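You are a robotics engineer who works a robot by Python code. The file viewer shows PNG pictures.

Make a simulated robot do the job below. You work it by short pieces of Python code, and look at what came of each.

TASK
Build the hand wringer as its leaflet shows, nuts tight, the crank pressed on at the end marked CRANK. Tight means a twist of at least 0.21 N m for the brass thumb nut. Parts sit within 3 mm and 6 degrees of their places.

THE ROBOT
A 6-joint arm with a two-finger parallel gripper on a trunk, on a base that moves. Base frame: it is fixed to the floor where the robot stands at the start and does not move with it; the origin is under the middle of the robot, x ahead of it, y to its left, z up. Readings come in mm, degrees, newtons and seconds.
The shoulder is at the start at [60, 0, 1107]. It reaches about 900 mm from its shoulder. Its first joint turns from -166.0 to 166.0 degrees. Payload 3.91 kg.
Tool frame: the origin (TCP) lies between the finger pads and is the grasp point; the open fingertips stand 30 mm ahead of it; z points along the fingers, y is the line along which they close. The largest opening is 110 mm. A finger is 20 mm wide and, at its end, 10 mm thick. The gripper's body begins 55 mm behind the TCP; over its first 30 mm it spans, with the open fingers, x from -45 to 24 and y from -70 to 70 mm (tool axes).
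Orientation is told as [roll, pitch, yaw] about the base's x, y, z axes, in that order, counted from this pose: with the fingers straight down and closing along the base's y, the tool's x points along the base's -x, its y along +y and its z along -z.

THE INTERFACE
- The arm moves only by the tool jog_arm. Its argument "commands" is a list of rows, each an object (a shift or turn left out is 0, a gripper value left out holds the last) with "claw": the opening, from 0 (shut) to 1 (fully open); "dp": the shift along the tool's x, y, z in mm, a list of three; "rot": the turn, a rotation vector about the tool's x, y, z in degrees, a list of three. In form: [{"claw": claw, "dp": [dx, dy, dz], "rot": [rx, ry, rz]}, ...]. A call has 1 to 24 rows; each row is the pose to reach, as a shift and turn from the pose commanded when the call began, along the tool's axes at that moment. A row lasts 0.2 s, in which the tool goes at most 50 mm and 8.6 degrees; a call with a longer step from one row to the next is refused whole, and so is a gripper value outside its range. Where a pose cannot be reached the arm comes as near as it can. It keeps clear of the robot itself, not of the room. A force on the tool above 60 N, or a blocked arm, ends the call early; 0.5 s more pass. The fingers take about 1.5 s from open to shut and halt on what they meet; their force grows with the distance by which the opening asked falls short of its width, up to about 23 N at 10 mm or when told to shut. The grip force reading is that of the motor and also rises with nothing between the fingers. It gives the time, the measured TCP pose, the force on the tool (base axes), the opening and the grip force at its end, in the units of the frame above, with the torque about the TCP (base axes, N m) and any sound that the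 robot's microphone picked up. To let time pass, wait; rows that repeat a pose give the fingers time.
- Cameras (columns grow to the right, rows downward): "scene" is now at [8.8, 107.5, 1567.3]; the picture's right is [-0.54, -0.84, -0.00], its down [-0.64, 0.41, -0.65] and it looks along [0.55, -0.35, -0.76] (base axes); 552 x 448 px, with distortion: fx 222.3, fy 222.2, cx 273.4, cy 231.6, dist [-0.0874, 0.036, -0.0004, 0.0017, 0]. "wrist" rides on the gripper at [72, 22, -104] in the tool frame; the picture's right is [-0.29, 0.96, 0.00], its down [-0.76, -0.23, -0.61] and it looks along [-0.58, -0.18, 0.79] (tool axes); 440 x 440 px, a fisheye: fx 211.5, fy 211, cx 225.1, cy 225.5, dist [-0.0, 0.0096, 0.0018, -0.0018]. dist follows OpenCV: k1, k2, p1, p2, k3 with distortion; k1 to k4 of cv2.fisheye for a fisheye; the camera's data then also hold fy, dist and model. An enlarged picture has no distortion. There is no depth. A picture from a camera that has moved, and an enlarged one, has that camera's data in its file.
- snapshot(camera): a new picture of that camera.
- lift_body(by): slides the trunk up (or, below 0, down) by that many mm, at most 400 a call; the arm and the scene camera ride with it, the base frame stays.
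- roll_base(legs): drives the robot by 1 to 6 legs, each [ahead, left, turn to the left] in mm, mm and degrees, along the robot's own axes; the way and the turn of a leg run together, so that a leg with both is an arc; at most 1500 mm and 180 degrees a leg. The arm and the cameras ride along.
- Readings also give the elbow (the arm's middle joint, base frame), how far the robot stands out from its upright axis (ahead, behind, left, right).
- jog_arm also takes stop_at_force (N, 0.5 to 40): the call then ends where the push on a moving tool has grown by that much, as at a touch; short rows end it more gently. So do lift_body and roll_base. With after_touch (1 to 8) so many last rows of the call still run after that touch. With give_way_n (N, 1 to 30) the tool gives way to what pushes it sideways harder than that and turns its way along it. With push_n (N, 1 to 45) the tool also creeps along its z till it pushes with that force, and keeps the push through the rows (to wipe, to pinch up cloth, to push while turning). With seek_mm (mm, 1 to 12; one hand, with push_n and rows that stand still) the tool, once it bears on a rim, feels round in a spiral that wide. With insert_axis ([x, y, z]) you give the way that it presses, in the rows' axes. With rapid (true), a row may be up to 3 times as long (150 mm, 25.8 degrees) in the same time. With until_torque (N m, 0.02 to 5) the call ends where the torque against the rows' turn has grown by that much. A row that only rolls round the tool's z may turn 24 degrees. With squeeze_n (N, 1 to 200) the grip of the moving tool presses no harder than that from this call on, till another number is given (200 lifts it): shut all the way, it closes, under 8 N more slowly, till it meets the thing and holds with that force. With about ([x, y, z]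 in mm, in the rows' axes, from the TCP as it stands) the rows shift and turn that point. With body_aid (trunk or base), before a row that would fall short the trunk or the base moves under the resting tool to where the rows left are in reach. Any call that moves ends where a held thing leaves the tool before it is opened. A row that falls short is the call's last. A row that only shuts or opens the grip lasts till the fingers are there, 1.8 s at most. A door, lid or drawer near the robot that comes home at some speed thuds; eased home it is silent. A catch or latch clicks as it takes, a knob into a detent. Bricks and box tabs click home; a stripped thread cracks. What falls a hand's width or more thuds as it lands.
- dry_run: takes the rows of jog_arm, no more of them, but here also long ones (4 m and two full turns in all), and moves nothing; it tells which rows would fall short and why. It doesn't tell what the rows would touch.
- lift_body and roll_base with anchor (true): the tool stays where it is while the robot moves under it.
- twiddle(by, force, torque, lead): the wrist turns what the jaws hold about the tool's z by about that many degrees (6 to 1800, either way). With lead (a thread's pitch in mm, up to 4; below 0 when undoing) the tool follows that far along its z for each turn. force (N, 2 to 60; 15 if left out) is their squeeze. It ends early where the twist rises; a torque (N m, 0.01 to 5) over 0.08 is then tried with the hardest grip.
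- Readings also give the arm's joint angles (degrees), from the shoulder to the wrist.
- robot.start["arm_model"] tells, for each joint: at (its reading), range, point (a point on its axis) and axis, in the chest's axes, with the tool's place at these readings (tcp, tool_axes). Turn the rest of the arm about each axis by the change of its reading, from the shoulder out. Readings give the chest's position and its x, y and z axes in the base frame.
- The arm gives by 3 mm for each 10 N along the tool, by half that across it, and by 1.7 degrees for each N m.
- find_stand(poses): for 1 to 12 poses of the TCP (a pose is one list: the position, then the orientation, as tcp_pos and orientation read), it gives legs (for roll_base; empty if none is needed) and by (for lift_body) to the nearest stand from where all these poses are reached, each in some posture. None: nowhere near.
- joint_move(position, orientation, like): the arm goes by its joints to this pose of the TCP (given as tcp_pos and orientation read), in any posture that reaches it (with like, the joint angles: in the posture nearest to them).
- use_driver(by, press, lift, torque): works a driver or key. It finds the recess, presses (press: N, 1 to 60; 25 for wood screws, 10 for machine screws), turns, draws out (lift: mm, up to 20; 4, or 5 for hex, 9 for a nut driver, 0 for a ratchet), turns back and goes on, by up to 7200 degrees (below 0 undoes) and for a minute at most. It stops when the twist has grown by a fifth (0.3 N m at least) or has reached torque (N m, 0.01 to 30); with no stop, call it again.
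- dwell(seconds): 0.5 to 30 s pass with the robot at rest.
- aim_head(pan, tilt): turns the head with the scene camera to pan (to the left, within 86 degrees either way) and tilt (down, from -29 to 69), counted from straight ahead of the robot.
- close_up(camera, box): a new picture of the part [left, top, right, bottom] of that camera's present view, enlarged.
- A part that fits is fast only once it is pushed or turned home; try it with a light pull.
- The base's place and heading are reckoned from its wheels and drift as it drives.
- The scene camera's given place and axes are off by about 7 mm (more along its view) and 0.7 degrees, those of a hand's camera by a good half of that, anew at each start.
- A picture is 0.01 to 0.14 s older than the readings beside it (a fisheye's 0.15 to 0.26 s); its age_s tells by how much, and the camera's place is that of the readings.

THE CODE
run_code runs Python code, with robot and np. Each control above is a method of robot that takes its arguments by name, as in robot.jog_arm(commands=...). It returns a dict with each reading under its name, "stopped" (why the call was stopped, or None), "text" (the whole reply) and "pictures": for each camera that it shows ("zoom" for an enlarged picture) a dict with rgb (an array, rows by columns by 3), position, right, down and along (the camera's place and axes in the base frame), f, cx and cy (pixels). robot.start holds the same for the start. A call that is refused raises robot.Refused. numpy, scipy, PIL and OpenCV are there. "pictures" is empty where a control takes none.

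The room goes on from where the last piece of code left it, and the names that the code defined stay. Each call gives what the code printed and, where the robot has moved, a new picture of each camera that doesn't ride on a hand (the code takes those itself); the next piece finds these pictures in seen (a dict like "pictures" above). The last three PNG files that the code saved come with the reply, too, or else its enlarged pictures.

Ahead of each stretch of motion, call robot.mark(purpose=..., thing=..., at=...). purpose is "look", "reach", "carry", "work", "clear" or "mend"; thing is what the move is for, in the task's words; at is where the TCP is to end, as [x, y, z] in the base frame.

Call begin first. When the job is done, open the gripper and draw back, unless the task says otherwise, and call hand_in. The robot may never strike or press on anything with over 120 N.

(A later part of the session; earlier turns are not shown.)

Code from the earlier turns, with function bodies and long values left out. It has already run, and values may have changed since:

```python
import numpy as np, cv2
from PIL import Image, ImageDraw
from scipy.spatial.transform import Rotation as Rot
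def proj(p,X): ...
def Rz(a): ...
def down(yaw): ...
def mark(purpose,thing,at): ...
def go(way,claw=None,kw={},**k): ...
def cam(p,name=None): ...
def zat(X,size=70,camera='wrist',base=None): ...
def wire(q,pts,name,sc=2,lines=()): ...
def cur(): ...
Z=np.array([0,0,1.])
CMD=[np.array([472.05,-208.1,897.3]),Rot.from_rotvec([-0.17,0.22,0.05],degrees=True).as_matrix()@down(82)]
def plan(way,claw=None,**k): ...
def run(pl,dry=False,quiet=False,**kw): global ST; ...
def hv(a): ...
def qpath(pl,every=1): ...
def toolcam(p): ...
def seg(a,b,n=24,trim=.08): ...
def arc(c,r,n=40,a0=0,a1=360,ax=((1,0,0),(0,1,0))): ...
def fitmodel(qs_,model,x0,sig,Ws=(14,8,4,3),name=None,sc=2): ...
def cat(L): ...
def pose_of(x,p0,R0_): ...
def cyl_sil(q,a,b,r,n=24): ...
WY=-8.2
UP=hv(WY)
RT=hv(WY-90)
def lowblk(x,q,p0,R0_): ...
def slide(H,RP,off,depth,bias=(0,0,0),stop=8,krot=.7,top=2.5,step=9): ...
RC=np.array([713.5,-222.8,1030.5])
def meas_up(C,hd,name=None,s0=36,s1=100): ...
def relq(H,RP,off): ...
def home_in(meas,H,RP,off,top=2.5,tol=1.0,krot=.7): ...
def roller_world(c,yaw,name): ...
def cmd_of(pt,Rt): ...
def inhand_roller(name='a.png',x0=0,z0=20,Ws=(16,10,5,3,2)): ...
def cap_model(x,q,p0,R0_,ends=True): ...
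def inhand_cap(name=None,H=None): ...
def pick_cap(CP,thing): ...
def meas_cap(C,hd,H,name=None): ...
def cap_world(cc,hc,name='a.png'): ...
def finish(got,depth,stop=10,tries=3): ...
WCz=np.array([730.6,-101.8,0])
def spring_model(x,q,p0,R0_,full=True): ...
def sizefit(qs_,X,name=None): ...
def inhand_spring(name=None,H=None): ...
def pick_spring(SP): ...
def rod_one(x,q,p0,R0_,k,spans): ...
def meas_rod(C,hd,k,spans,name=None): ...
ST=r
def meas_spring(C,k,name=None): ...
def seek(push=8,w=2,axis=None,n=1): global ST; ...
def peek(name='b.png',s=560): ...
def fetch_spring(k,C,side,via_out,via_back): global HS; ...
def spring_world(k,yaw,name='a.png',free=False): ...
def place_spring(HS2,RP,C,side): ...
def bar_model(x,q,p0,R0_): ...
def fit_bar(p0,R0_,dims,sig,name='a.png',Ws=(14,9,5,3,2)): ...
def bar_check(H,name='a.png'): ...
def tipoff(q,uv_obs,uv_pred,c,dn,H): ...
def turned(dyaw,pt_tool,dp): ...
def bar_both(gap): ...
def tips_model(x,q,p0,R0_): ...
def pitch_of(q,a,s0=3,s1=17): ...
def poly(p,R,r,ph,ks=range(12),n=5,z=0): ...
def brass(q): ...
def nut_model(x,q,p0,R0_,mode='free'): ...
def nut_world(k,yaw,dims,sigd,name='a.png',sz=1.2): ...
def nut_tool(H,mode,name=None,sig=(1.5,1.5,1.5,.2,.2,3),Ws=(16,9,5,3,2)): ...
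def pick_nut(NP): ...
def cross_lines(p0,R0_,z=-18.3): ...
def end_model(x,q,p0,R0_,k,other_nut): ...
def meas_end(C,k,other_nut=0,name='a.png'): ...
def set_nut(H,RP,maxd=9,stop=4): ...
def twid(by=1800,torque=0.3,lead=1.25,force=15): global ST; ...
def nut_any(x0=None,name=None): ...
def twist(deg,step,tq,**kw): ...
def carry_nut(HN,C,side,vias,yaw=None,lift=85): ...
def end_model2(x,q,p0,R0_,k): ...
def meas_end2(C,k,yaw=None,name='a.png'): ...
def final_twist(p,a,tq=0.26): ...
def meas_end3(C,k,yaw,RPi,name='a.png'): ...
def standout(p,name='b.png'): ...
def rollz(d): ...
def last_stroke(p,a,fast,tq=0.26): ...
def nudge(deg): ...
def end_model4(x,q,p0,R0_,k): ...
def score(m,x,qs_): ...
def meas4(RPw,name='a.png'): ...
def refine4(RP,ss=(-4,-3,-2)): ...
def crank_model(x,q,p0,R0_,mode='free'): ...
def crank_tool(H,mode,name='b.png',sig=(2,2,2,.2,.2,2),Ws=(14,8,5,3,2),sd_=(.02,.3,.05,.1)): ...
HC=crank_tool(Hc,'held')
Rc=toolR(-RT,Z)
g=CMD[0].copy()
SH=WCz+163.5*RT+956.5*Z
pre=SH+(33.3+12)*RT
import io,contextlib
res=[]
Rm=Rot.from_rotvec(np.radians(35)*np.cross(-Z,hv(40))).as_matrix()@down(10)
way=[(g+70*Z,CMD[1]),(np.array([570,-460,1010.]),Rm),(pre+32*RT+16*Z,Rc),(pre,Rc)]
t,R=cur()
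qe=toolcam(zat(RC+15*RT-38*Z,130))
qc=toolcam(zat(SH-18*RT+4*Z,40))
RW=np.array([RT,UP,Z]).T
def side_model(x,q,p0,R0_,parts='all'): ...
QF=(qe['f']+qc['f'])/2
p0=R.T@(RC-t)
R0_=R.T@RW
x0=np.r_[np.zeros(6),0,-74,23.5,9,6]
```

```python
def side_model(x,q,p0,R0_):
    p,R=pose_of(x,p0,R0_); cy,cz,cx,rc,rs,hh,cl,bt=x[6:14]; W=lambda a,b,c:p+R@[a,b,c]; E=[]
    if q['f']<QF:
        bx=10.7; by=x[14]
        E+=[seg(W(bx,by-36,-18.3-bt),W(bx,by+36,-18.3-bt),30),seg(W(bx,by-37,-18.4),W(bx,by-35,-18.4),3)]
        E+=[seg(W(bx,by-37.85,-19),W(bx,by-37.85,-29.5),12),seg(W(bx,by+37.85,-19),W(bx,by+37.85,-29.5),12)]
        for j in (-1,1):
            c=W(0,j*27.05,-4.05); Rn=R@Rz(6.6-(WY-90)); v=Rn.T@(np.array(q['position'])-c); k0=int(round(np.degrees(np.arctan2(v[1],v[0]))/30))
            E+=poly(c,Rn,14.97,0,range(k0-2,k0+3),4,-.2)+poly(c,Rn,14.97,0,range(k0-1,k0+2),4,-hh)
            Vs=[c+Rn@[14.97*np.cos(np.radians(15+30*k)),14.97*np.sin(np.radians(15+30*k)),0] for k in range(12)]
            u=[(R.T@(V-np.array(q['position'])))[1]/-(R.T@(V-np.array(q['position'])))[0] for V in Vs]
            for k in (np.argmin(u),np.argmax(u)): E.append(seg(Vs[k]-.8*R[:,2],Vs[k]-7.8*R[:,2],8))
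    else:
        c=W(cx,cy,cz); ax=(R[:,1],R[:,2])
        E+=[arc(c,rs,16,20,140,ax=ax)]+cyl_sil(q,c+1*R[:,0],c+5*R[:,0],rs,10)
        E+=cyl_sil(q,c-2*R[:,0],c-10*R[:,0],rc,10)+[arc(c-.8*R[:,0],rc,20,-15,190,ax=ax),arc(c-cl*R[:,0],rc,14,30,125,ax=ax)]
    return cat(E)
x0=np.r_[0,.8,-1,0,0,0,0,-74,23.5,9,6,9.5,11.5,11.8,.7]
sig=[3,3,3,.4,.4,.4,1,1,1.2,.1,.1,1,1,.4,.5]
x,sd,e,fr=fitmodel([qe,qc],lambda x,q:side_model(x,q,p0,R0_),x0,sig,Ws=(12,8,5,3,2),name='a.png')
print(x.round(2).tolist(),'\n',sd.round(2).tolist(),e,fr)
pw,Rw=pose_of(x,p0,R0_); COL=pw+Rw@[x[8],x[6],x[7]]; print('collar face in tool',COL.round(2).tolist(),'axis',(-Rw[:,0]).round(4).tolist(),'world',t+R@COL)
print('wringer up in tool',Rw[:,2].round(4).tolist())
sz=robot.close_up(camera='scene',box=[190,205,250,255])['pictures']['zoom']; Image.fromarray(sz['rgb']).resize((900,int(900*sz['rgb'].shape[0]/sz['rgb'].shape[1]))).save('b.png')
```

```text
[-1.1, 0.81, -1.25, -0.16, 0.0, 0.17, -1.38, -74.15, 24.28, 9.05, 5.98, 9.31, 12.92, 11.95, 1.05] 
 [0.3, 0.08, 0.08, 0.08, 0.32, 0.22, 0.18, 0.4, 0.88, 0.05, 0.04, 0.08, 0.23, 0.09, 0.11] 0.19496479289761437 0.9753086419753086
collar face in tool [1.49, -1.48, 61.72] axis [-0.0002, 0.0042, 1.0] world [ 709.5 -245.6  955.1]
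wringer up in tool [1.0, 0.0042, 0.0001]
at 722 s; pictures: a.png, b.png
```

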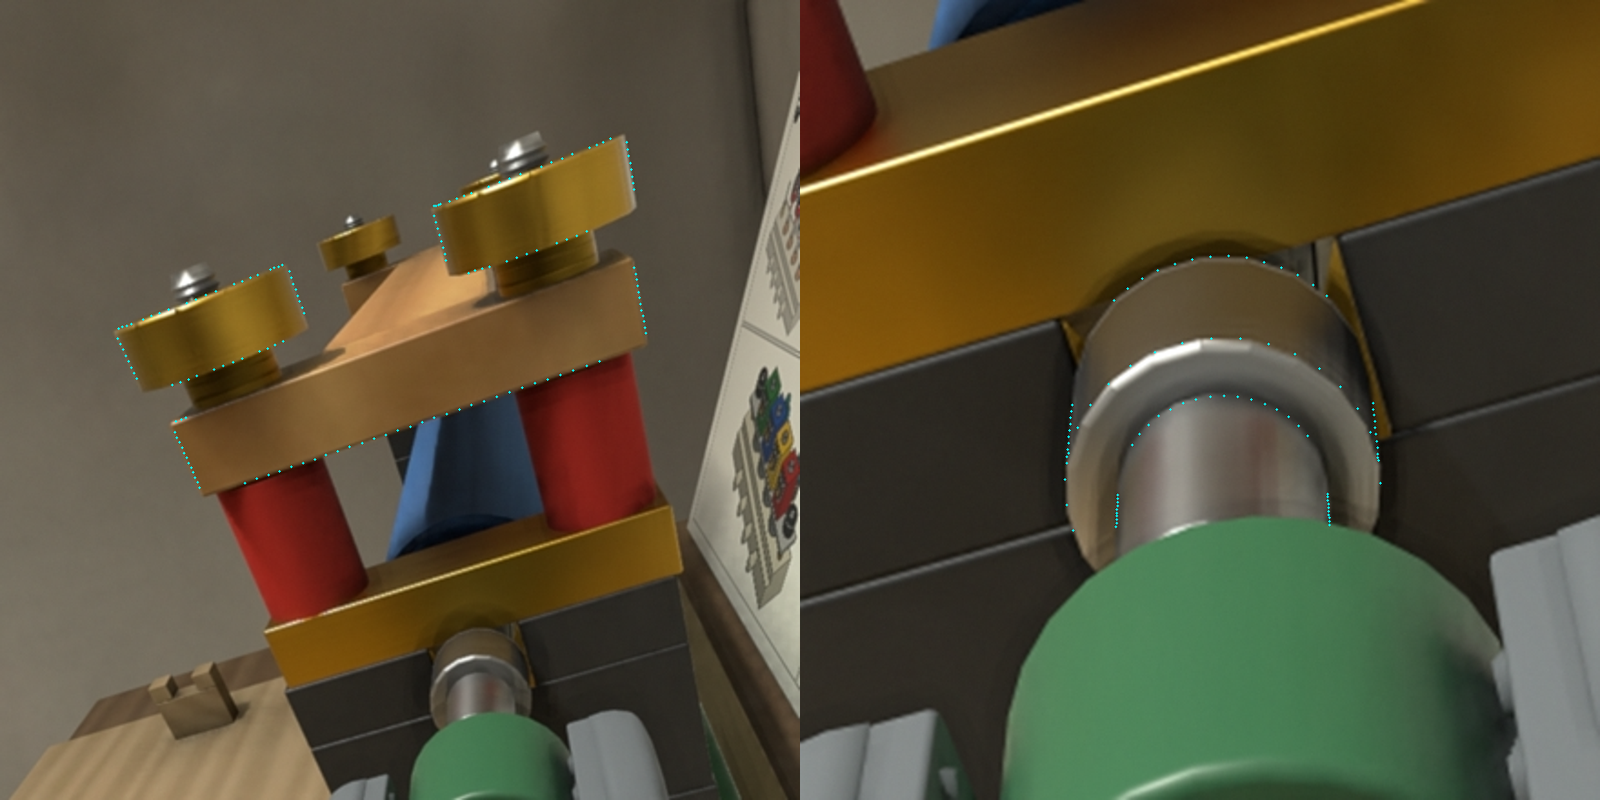

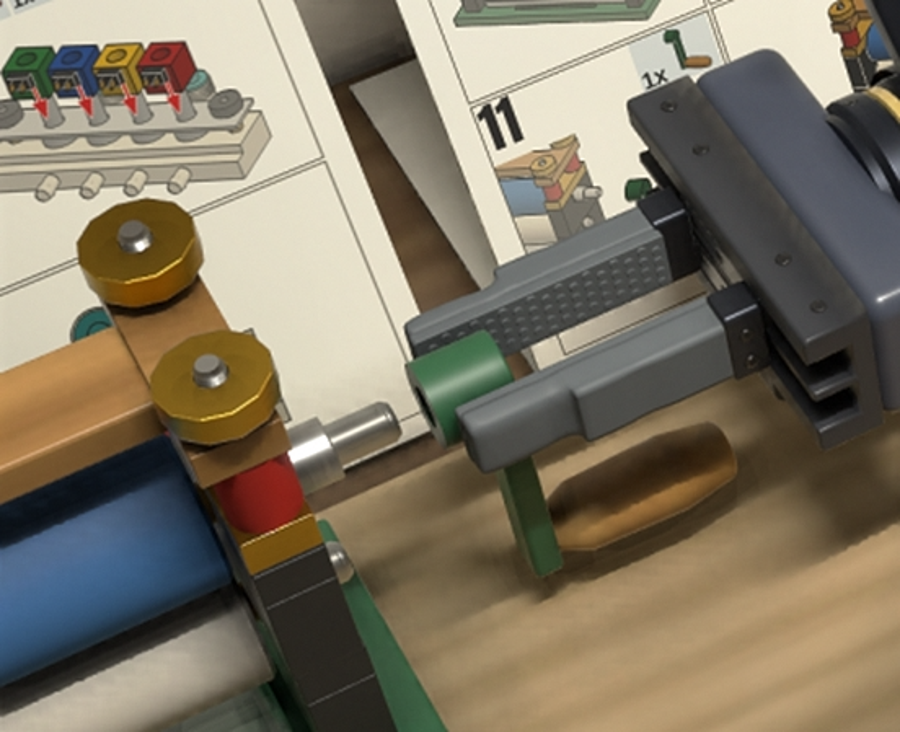

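```python
sz=robot.close_up(camera='scene',box=[200,217,232,243])['pictures']['zoom']; qs=cam(sz)
Cw=t+R@COL; Hw=t+R@np.array([.15,.1,33.5]); axw=-R[:,2]
los=Cw-np.array(qs['position']); los/=np.linalg.norm(los); nn=np.cross(axw,los); nn/=np.linalg.norm(nn); print('sensitive direction: UP %.2f Z %.2f'%(nn@UP,nn@Z))
def two(x,q):
    c=Cw+x[0]*nn+x[1]*axw; h=Hw+x[2]*nn+x[3]*axw; ax=(R[:,0],R[:,1])
    E=cyl_sil(q,c+3*axw,c+15*axw,6,12)+cyl_sil(q,c-2*axw,c-7*axw,9,8)
    s=cyl_sil(q,h+2*axw,h+20*axw,13,16); E.append(min(s,key=lambda e:proj(q,e[0])[:,1].mean()))
    v=np.array(q['position'])-h; av=np.degrees(np.arctan2(v@ax[1],v@ax[0]))
    E.append(arc(h,13,24,av+90,av+270,ax=ax)); E.append(arc(c+16.3*axw,6,12,av-80,av+80,ax=ax))
    return cat(E)
# coarse shift
best=max(((score(two,np.array([a,b,a,b]),[qs]),a,b) for a in np.arange(-14,14.1,.7) for b in np.arange(-24,24.1,1.)))
x,sd,e,fr=fitmodel([qs],two,[best[1],best[2],best[1],best[2]],[2,2,2,2],Ws=(8,5,3,2),name='a.png',sc=1.8)
print(best,x.round(2),sd.round(2),e,'extra offset shaft-hub along that direction %.2f'%(x[0]-x[2]),'gap change %.2f'%(x[3]-x[1]))
```

```text
sensitive direction: UP 0.74 Z 0.68
(np.float64(2.7121428553704185), np.float64(-1.4210854715202004e-14), np.float64(3.0)) [ 0.7  3.  -0.2  2.4] [0.1 0.1 0.1 0.1] 0.2686116217060387 extra offset shaft-hub along that direction 0.88 gap change -0.55
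at 722 s; pictures: a.png
```

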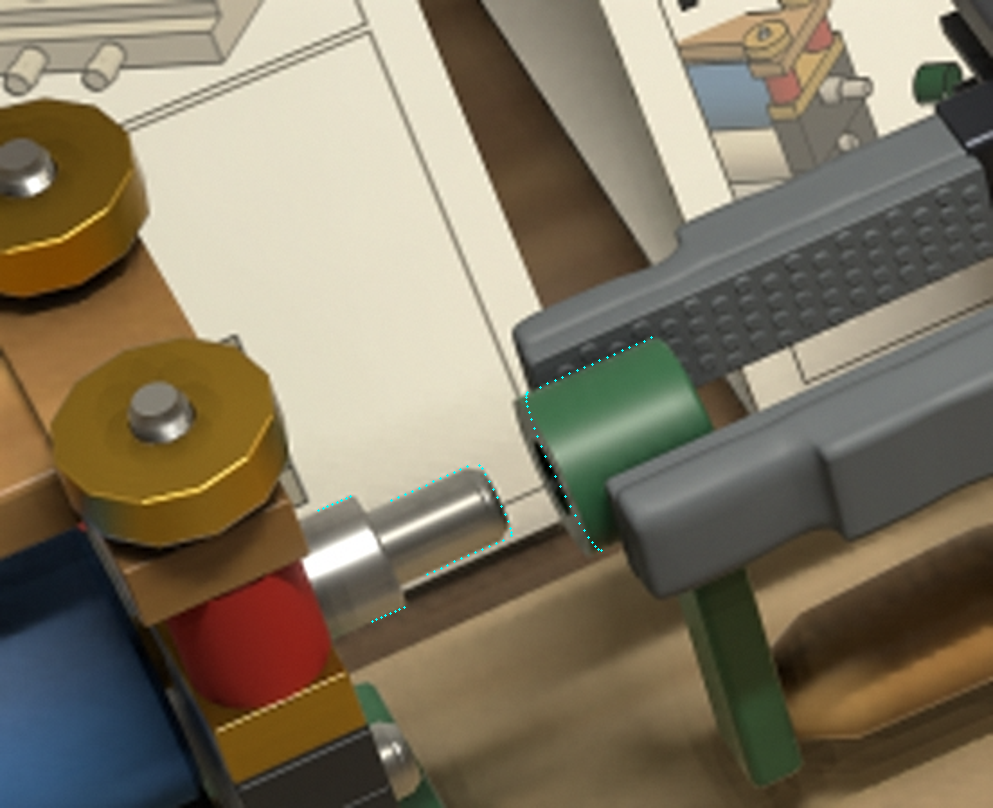

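```python
d=np.array([2.1,-1.35,0]); R1=CMD[1]@Rot.from_rotvec([-.2,0,.2],degrees=True).as_matrix(); p1=CMD[0]+CMD[1]@d
T0=cur()[0].copy()
r=run([(CMD[0]+CMD[1]@(d*.6+[0,0,2]),R1,None),(p1+R1[:,2]*4,R1,None),(p1+R1[:,2]*5.5,R1,None)])
def scene_gap(name='a.png'):
    global Cw
    t,R=cur(); sz=robot.close_up(camera='scene',box=[200,217,232,243])['pictures']['zoom']; qs=cam(sz)
    Hw=t+R@np.array([.15,.1,33.5]); axw=-R[:,2]; ax=(R[:,0],R[:,1])
    def shaft(x,q):
        c=Cw+x[0]*nn+x[1]*axw; v=np.array(q['position'])-c; av=np.degrees(np.arctan2(v@ax[1],v@ax[0]))
        return cat(cyl_sil(q,c+2*axw,c+10*axw,6,12)+cyl_sil(q,c-2*axw,c-7*axw,9,8)+[arc(c-.5*axw,9,12,av-80,av+80,ax=ax)])
    def hub(x,q):
        h=Hw+x[0]*nn+x[1]*axw; s=cyl_sil(q,h+2*axw,h+20*axw,13,16); v=np.array(q['position'])-h; av=np.degrees(np.arctan2(v@ax[1],v@ax[0]))
        return cat([min(s,key=lambda e:proj(q,e[0])[:,1].mean()),arc(h+21.6*axw,13,10,av+25,av+80,ax=ax),arc(h+21.6*axw,13,10,av-80,av-25,ax=ax)])
    both=lambda x,q: tuple(np.r_[a,b] for a,b in zip(shaft(x[:2],q),hub(x[2:],q)))
    x0=[]
    for m in (shaft,hub): x0+=list(max(((score(m,np.array([a,b]),[qs]),a,b) for a in np.arange(-3,3.1,.3) for b in np.arange(-2,7.1,.3)))[1:])
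    x,sd,e,fr=fitmodel([qs],both,x0,[2,2,2,2],Ws=(4,3,2),name=name,sc=1.8)
    dd=Cw+x[0]*nn+x[1]*axw-(Hw+x[2]*nn+x[3]*axw); print(x.round(2),'shaft-hub across %.2f, hub face to collar %.2f'%(dd@nn,-dd@axw)); return dd
scene_gap()
t,R=cur(); qc=toolcam(zat(SH-14*RT+4*Z,44)); wire(qc,[],'b.png',sc=1.8)
```

```text
t 722.9 tcp [702.4, -301.7, 957.7] ori [172.28, 89.92, 74.19] err [2.1, 1.2, -0.9] [0.05, -0.22, 0.31] F [0.1, 0.3, -0.9] T [0.02, 0.02, -0.02] open 25.8 grip 23.2 stop: None q [23, 86, 0, 44, 75, 107, 47] trunk 3.0
[ 0.7  1.5 -1.3  1.2] shaft-hub across -0.54, hub face to collar 22.65
at 723 s; pictures: scene, a.png, b.png
```

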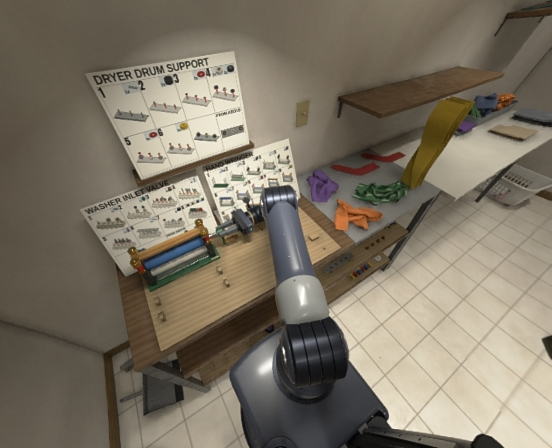

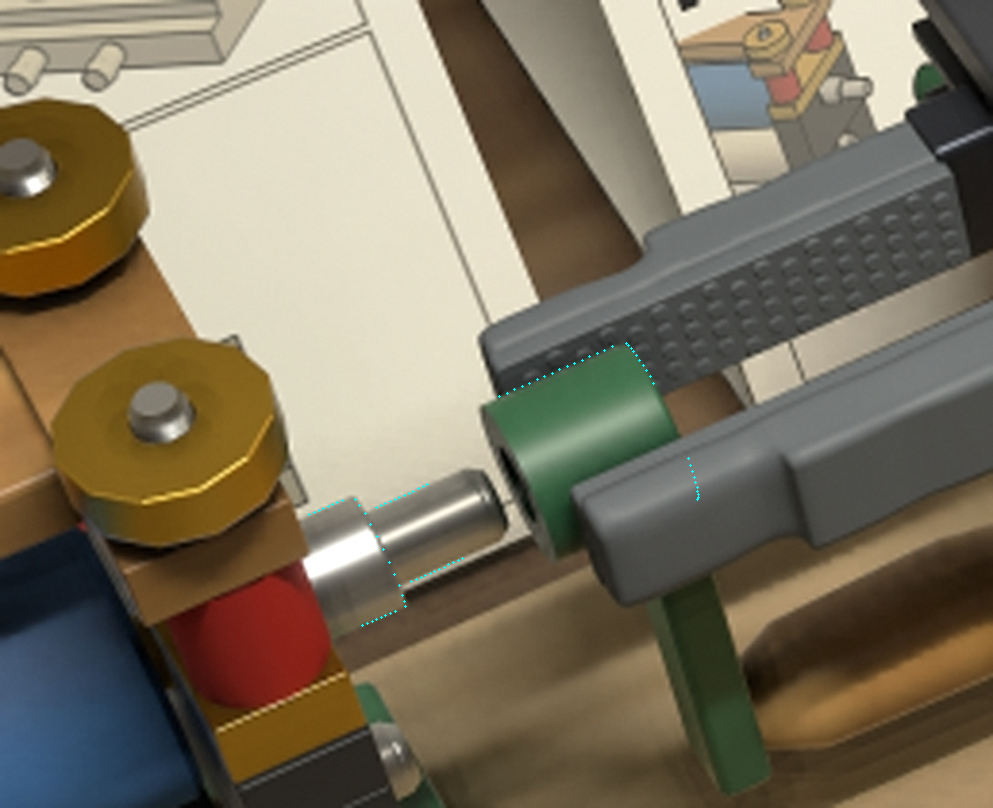

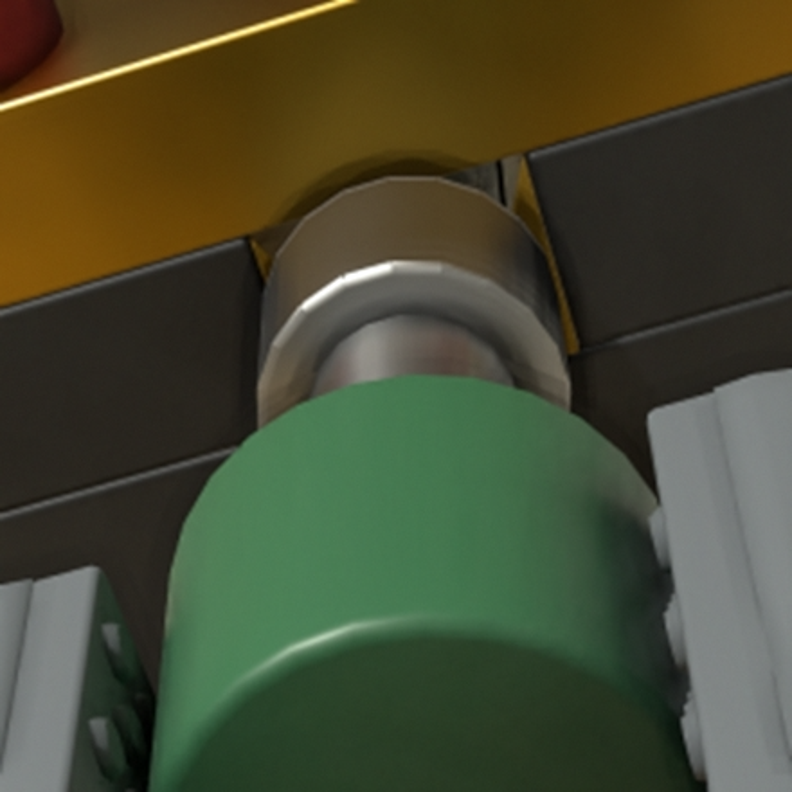

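```python
def col_model(x,q):
    c=x[:3]; ax=(np.array([0,1.,0]),np.array([1.,0,0])); a=np.array([0,0,-1.])
    return cat([arc(c,5.98,14,30,125,ax=ax)]+cyl_sil(q,c-2*a,c-10*a,9.05,10)+[arc(c-.8*a,9.05,20,0,165,ax=ax),arc(c-12.9*a,9.05,14,30,125,ax=ax)])
x,sd,e,fr=fitmodel([qc],col_model,[0,0,55.5],[2,2,2],Ws=(16,9,5,3,2),name='b.png'); print(x,sd,e)
los=x-np.array(qc['position']); los/=los[2]; nt=R.T@nn; hubc=np.array([.15,.1,33.5])
for s in (-3,-2,-1,0,1,2): c=x+s*los; print(s,(c-hubc).round(2).tolist(),'across %.2f'%((c-hubc)@nt))
```

```text
[-0.9 -0.4 57.7] [0.2 0.1 0.5] 0.2003453526502549
-3 [0.42, -0.12, 21.22] across 0.30
-2 [-0.06, -0.25, 22.22] across -0.12
-1 [-0.54, -0.38, 23.22] across -0.54
0 [-1.03, -0.51, 24.22] across -0.95
1 [-1.51, -0.64, 25.22] across -1.37
2 [-1.99, -0.77, 26.22] across -1.79
at 723 s; pictures: b.png
```

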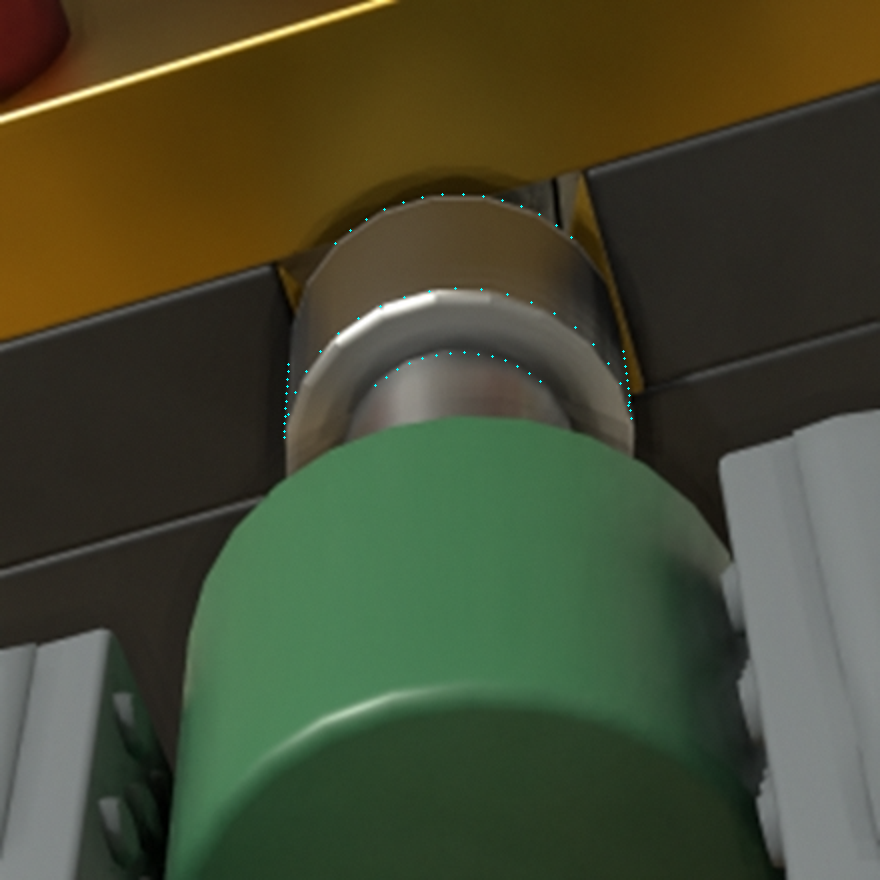

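```python
mark('work','crank',cur()[0]-23*RT)
R1=CMD[1].copy(); p1=CMD[0]+R1@np.array([-.45,-.35,0]); T1=cur()[0].copy()
r=run([(p1+R1[:,2]*z,R1,None) for z in np.arange(1.5,24.1,1.5)],stop_at_force=8)
print('went',(cur()[0]-T1)@-RT)
scene_gap()
```

```text
t 726.4 tcp [703.5, -280.7, 956.5] ori [98.42, 89.91, 0.27] err [0.0, -1.7, -1.7] [-0.03, -0.28, 0.24] F [-0.9, -3.0, -0.2] T [-0.11, 0.03, 0.05] open 25.9 grip 23.3 stop: None q [21, 85, 0, 47, 76, 105, 46] trunk 3.0
   > heard: snap
went 20.84989753874255
[0.6 2.2 0.3 0.2] shaft-hub across -0.11, hub face to collar 0.10
at 726 s; pictures: scene, a.png
```

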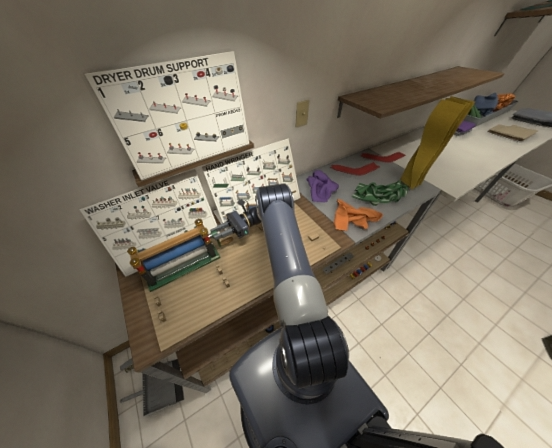

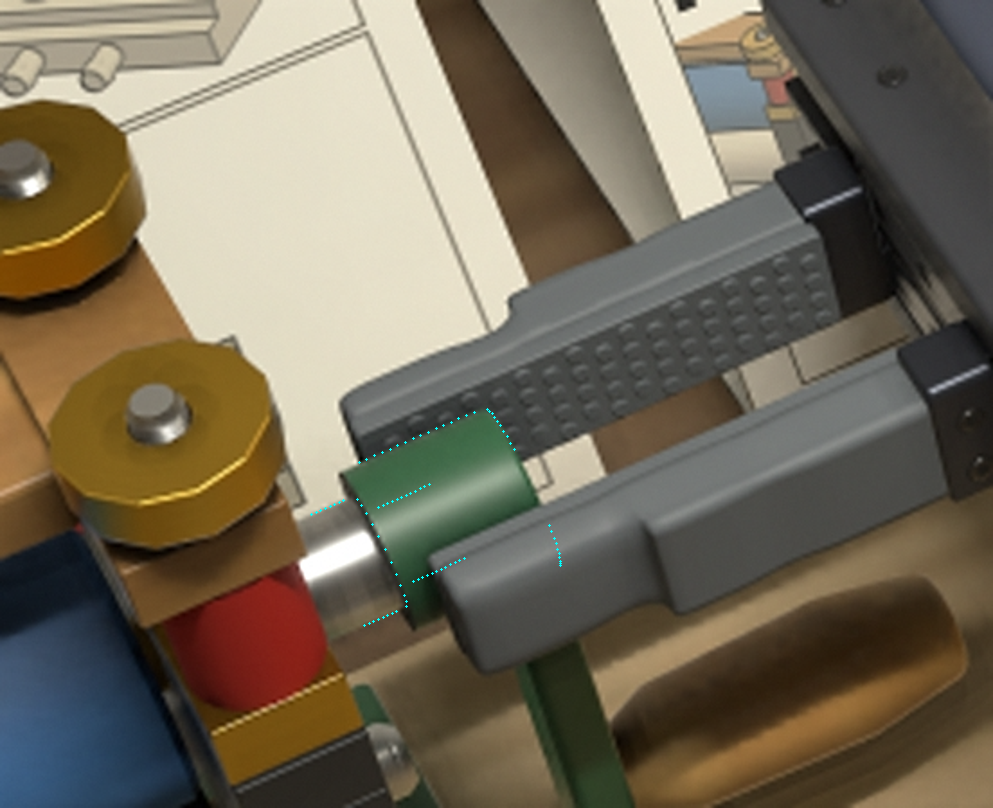

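```python
R1=CMD[1].copy(); p1=CMD[0].copy(); T2=cur()[0].copy()
r=run([(p1-R1[:,2]*z,R1,None) for z in (1,2,3,4)],stop_at_force=9)
print('went back',(cur()[0]-T2)@RT,'pull',np.array(r['force'])@-RT)
scene_gap()
t,R=cur(); qc=toolcam(zat(SH-14*RT+4*Z,60)); wire(qc,[],'b.png',sc=1.6)
```

```text
t 727.4 tcp [703.5, -280.8, 956.5] ori [119.7, 89.95, 21.56] err [0.6, 2.2, -1.6] [-0.01, -0.25, 0.26] F [0.0, 2.0, -0.1] T [-0.04, -0.02, -0.03] open 25.8 grip 22.9 stop: None q [21, 85, 0, 47, 76, 105, 46] trunk 3.0
went back 0.07430122129707961 pull 1.979552461815578
[0.7 1.5 0.3 0. ] shaft-hub across -0.10, hub face to collar 0.72
at 727 s; pictures: scene, a.png, b.png
```

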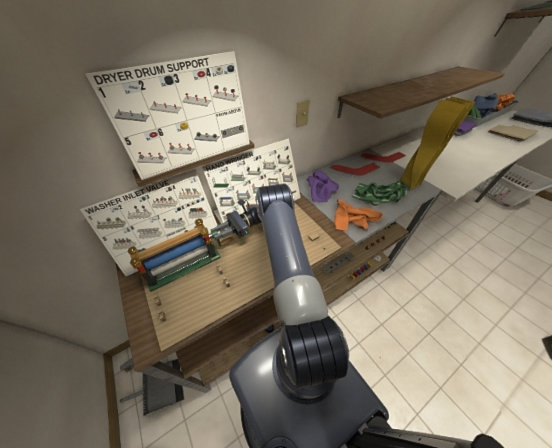

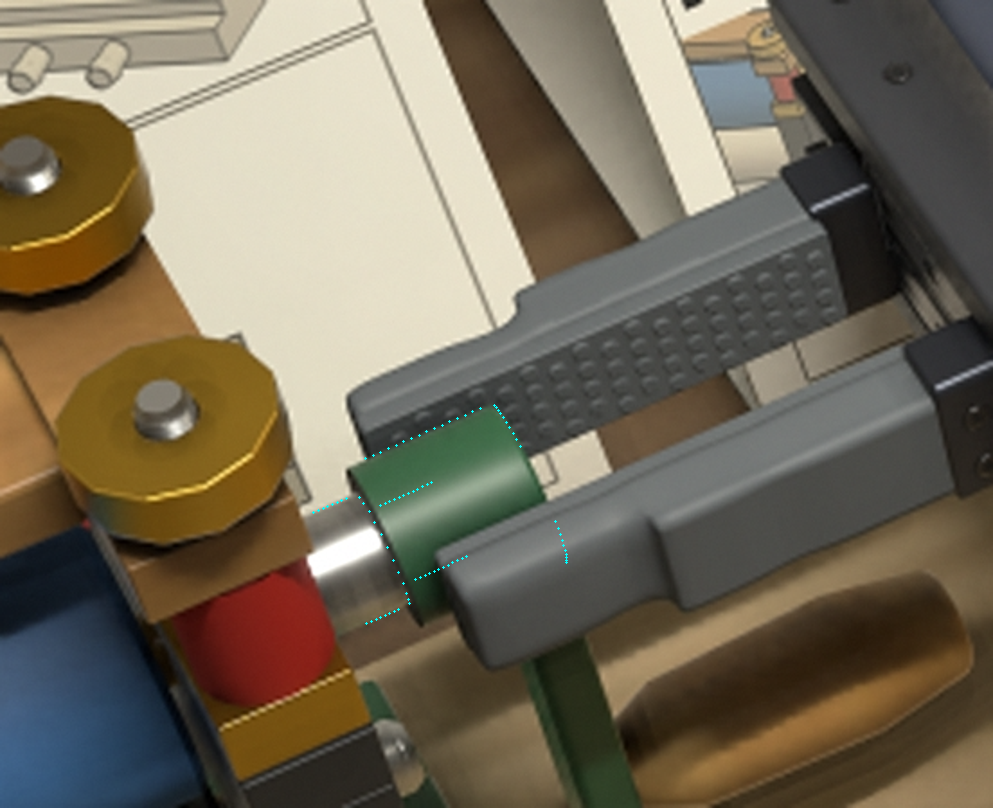

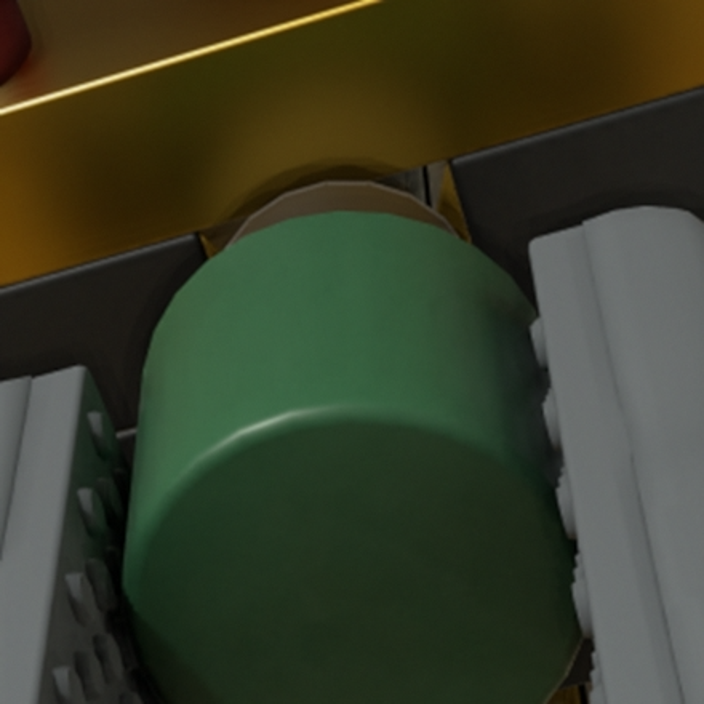

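```python
R1=CMD[1].copy(); p1=CMD[0].copy()
r=run([(p1-R1[:,2]*z,R1,None) for z in (1,2,2.8)],stop_at_force=5)
print('went back',(cur()[0]-T2)@RT,'pull',np.array(r['force'])@-RT)
scene_gap()
t,R=cur(); qc2=toolcam(zat(SH-14*RT+4*Z,60)); wire(qc2,[],'b.png',sc=1.6)
```

```text
t 728.6 tcp [703.5, -281.1, 956.5] ori [134.8, 89.89, 36.66] err [1.0, 4.7, -1.6] [0.04, -0.28, 0.26] F [0.9, 2.4, -0.9] T [0.0, 0.0, 0.02] open 25.8 grip 22.8 stop: stopped in row 3: the force on the tool changed by as much as was asked; the commanded pose now lies on the row's line, as far along as the tool got q [21, 85, 0, 47, 76, 105, 46] trunk 3.0
   > stopped in row 3: the force on the tool changed by as much as was asked; the commanded pose now lies on the row's line, as far along as the tool got
went back 0.32241854759222516 pull 2.503828994513654
[0.7 1.8 0.4 0.1] shaft-hub across -0.16, hub face to collar 0.80
at 729 s; pictures: scene, a.png, b.png
```

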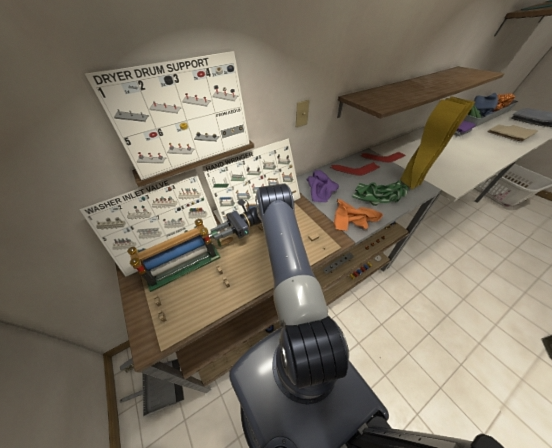

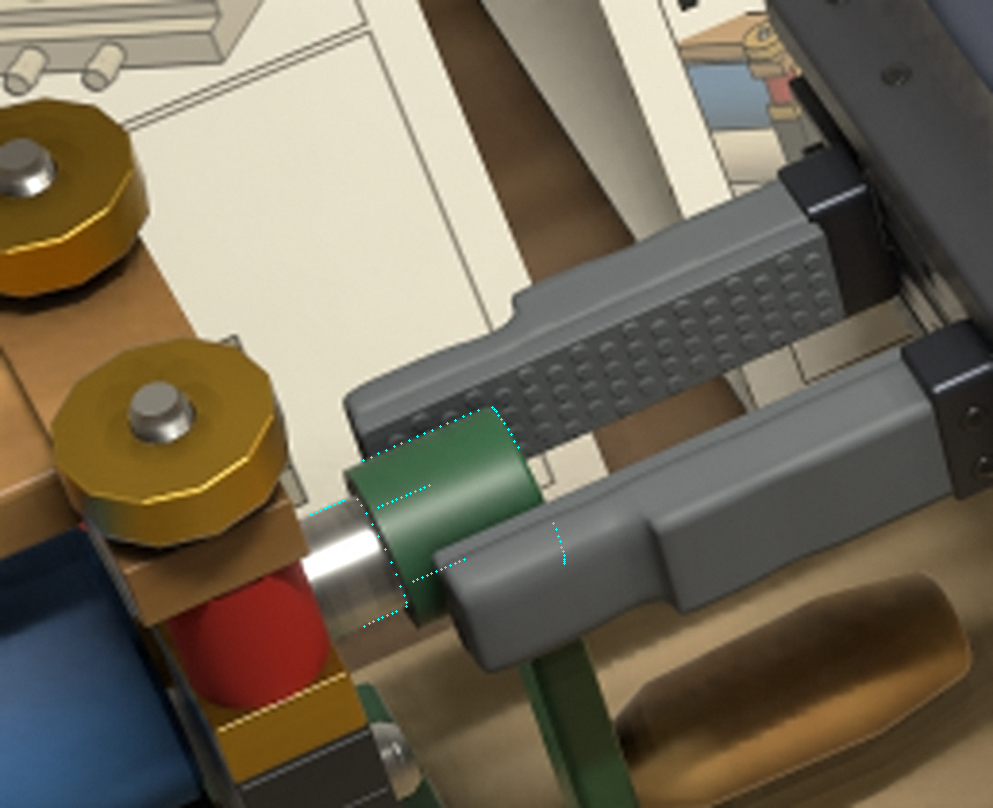

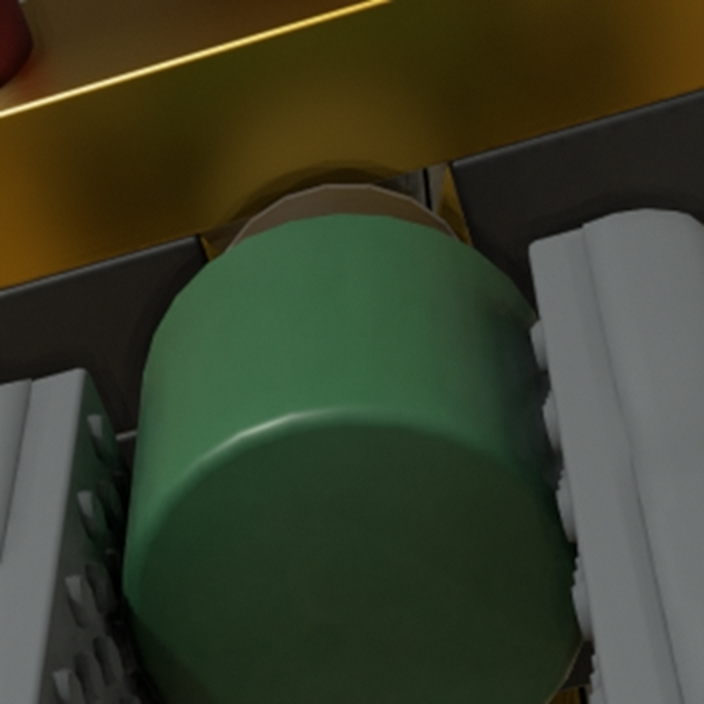

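```python
g=CMD[0].copy(); Rg=CMD[1].copy()
Re=Rot.from_rotvec(np.radians(68)*np.cross(-Z,hv(72))).as_matrix()@down(66)
end=g+75*RT-35*UP+85*Z
way=[(g+42*RT+4*Z,Rg),(end,Re)]
pl=plan(way,vmax=[16,28],rad=[20]); print(run(pl,dry=True)); qq=qpath(pl)
assert qq[:,7].max()<113
mark('clear','crank',end)
run([(g,Rg,0.46)])
r=go(way,vmax=[16,28],rad=[20])
sz=robot.close_up(camera='scene',box=[120,205,245,306])['pictures']['zoom']; Image.fromarray(sz['rgb']).resize((1104,896),Image.LANCZOS).save('a.png')
q=zat(SH-20*RT-10*Z,150); wire(q,[],'b.png',sc=2)
sz=robot.close_up(camera='scene',box=[205,165,305,246])['pictures']['zoom']; Image.fromarray(sz['rgb']).resize((1104,896),Image.LANCZOS).save('c.png')
```

```text
every row is in reach
rows 27 max step [1.4 1.5 1.8 1.4 1.5 7.9] min [  22.2   60.9   41.1   57.1   90.5 -125.9] max [ 29.5  86.1  67.1  75.2 110.7  47.5] err 0.0
t 729.3 tcp [703.9, -281.0, 956.8] ori [178.86, 89.91, 80.76] err [0.2, -0.8, 0.1] [0.02, 0.07, 0.04] F [-0.2, 0.3, 0.5] T [-0.02, 0.01, -0.03] open 50.6 grip 0.1 stop: None q [21, 85, 0, 47, 76, 105, 46] trunk 3.0
   > mean force: [0.52, 0.44, 0.08]
t 735.6 tcp [659.1, -352.5, 1041.8] ori [14.61, -67.27, 56.05] err [0.7, -3.0, 0.1] [0.05, 0.02, -0.18] F [-0.2, -0.2, 0.0] T [0.02, -0.04, 0.0] open 50.6 grip 0.1 stop: None q [29, 61, 0, 67, 61, 90, -126] trunk 3.0
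at 736 s; pictures: scene, a.png, b.png, c.png
```

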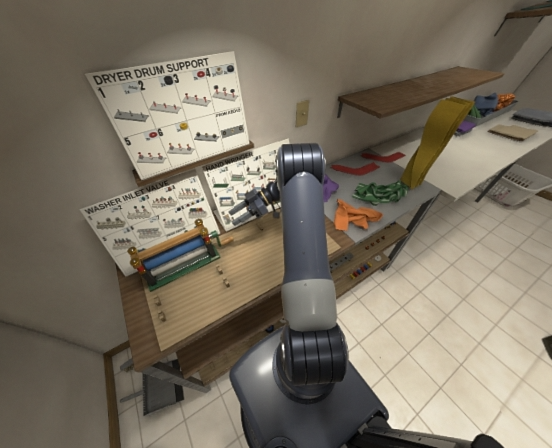

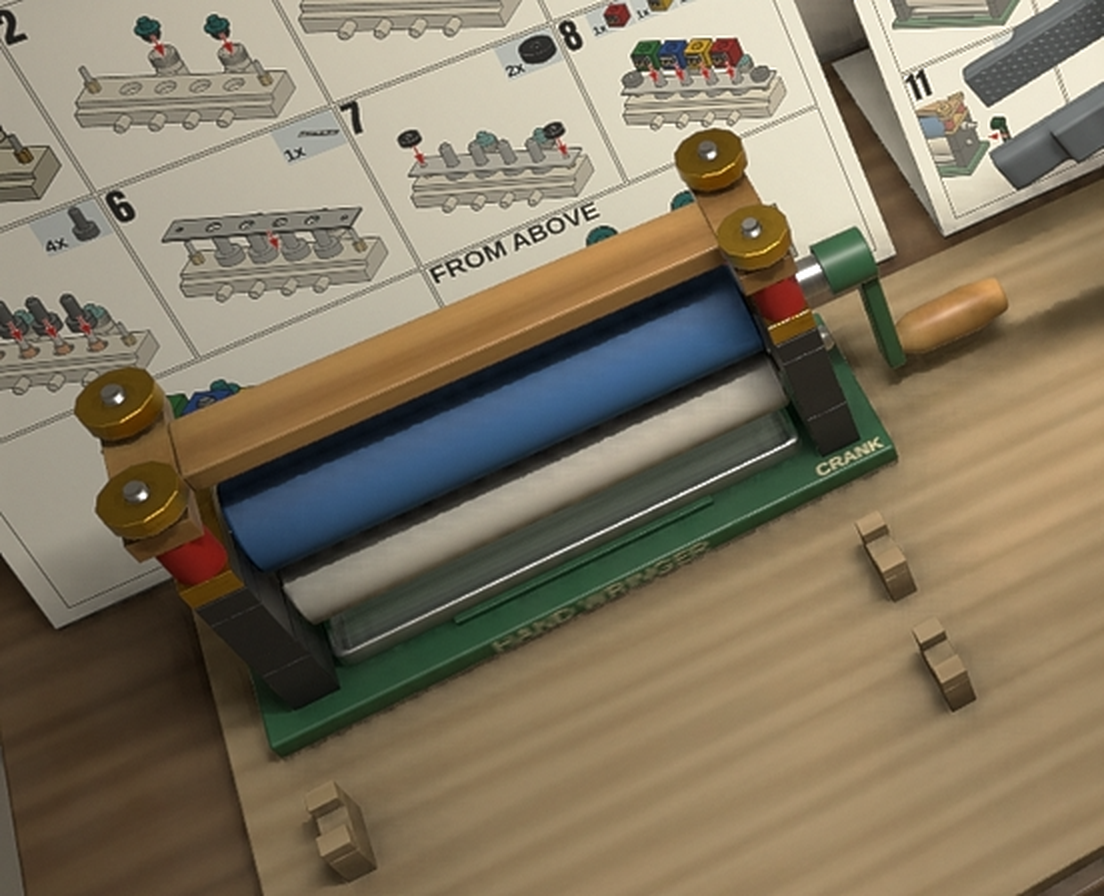

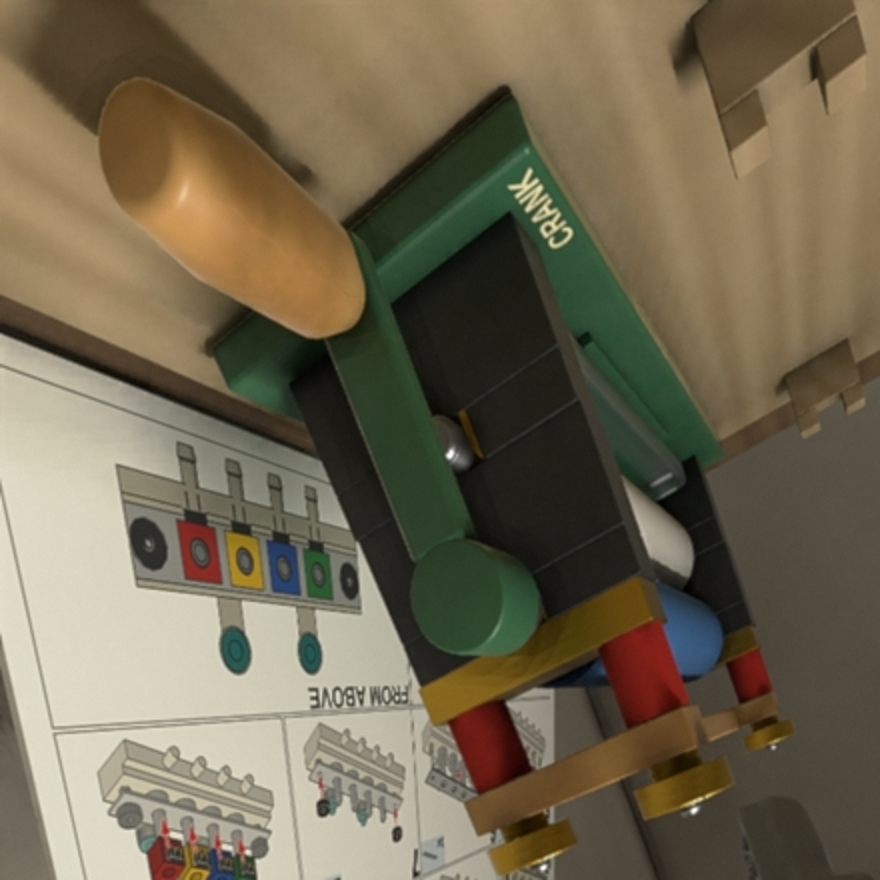

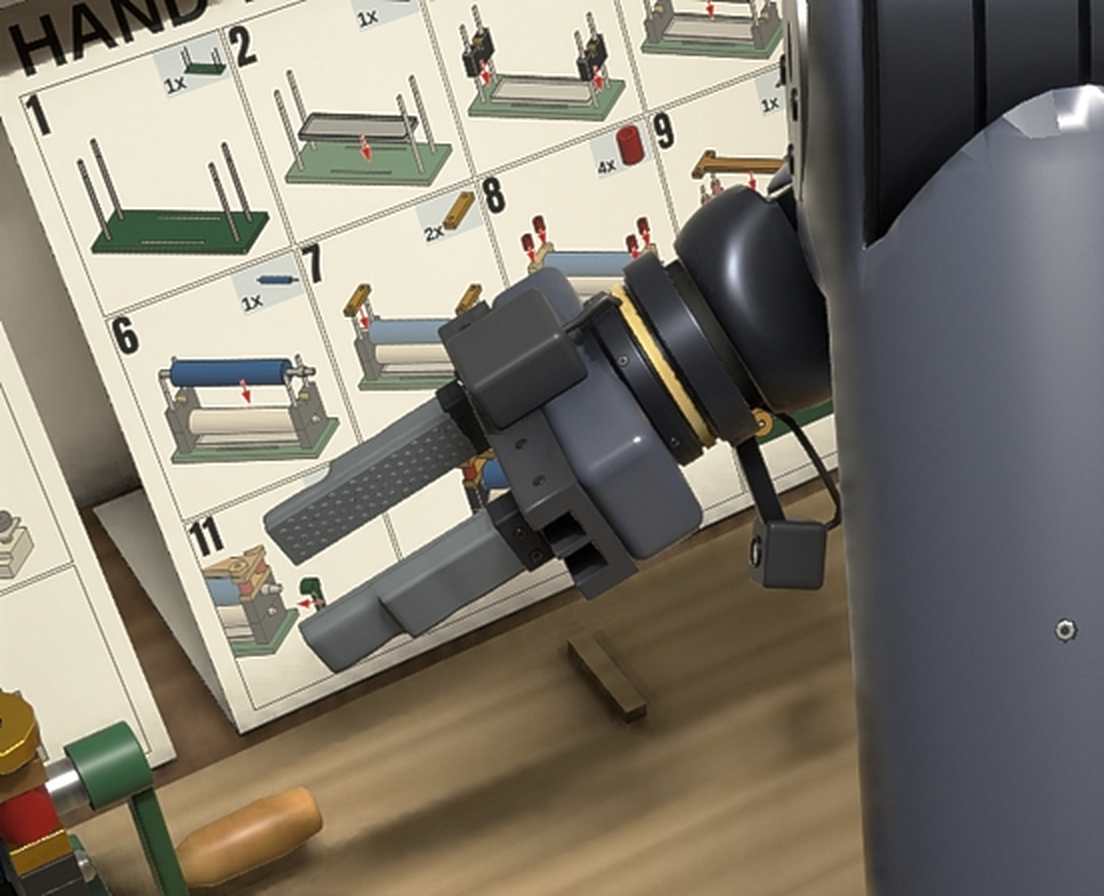

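```python
C=np.array([p+Rr@np.array([72,22,-104.]) for p,Rr,c in pl]); u=(C-WCz)@UP
print('camera: least gap to leaflet plane',(81+.44*(C[:,2]-860)-u).min().round(0),'lowest z',C[:,2].min().round(0))
for pt in ([24,70,-55],[24,-70,-55],[-45,70,-55],[-45,-70,-55],[-10,35,30],[10,-35,30]):
    B=np.array([p+Rr@np.array(pt,float) for p,Rr,c in pl]); u=(B-WCz)@UP; print(pt,'leaflet gap',(81+.44*(B[:,2]-860)-u).min().round(0),'lowest z',B[:,2].min().round(0))
t,R=cur(); q0=toolcam(zat(SH+5*RT-30*Z,130))
p0=R.T@(Cw+22*RT-t); R0_=R.T@np.array([-Z,np.cross(RT,-Z),RT]).T
def hang(x,q):
    p,Rr=pose_of(x,p0,R0_); ax=(Rr[:,0],Rr[:,1]); W=lambda a,b,c:p+Rr@[a,b,c]; v=Rr.T@(np.array(q['position'])-p); s=np.sign(v[1])
    return cat([arc(p-.3*Rr[:,2],12.9,40,45,315,ax=ax),seg(W(14,-s*8,-.6),W(55,-s*8,-.6),24),seg(W(14,s*7.7,-.3),W(55,s*7.7,-.3),24)])
b=max((score(hang,np.array([a,b_,0,0,0,0]),[q0]),a,b_) for a in np.arange(-6,6.1,.5) for b_ in np.arange(-6,6.1,.5))
x,sd,e,fr=fitmodel([q0],hang,[b[1],b[2],0,0,0,0],[2,2,1,.3,.3,4],Ws=(8,5,3,2),name='a.png'); print('crank off plumb (deg)',x.round(2),sd.round(2),e)
a=robot.snapshot(camera='scene')['pictures']['scene']['rgb']; Image.fromarray(a).resize((1104,896),Image.LANCZOS).save('b.png')
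print(ST['text'])
```

```text
camera: least gap to leaflet plane 135.0 lowest z 1016.0
[24, 70, -55] leaflet gap 66.0 lowest z 982.0
[24, -70, -55] leaflet gap 132.0 lowest z 950.0
[-45, 70, -55] leaflet gap 35.0 lowest z 913.0
[-45, -70, -55] leaflet gap 89.0 lowest z 906.0
[-10, 35, 30] leaflet gap 86.0 lowest z 948.0
[10, -35, 30] leaflet gap 145.0 lowest z 959.0
crank off plumb (deg) [-1.5  2.9  0.1 -0.   0.  -1.3] [0.3 0.4 0.9 0.3 0.3 0.3] 0.29572647110045935
time_s: 735.6
tcp_pos: [658.9, -351.7, 1041.4]
orientation: [14.7, -67.3, 56.2]
force: [-0.2, -0.2, 0.0]
wrist_torque: [0.02, -0.04, 0.0]
opening: 50.6
grasp_force: 0.1
joint angles: [29.3, 61.0, 0.0, 66.8, 61.4, 90.4, -125.7]
elbow: [403.1, -384.0, 1349.4]
joints allow a turn about the tool's z of: [290.0, -40.0]
trunk travel left (down, up): [-587.0, 3.0]
robot x, y, heading: [97.0, -194.6, -7.7]
stands out: [625.0, 296.0, 296.0, 326.0]
chest position: [99.3, -192.4, 1146.7]
chest axes: [[0.9912, -0.1326, -0.001], [0.1326, 0.9912, 0.0002], [0.001, -0.0003, 1.0]]
head pan, tilt: [-32.8, 49.5]
at 736 s; pictures: a.png, b.png
```

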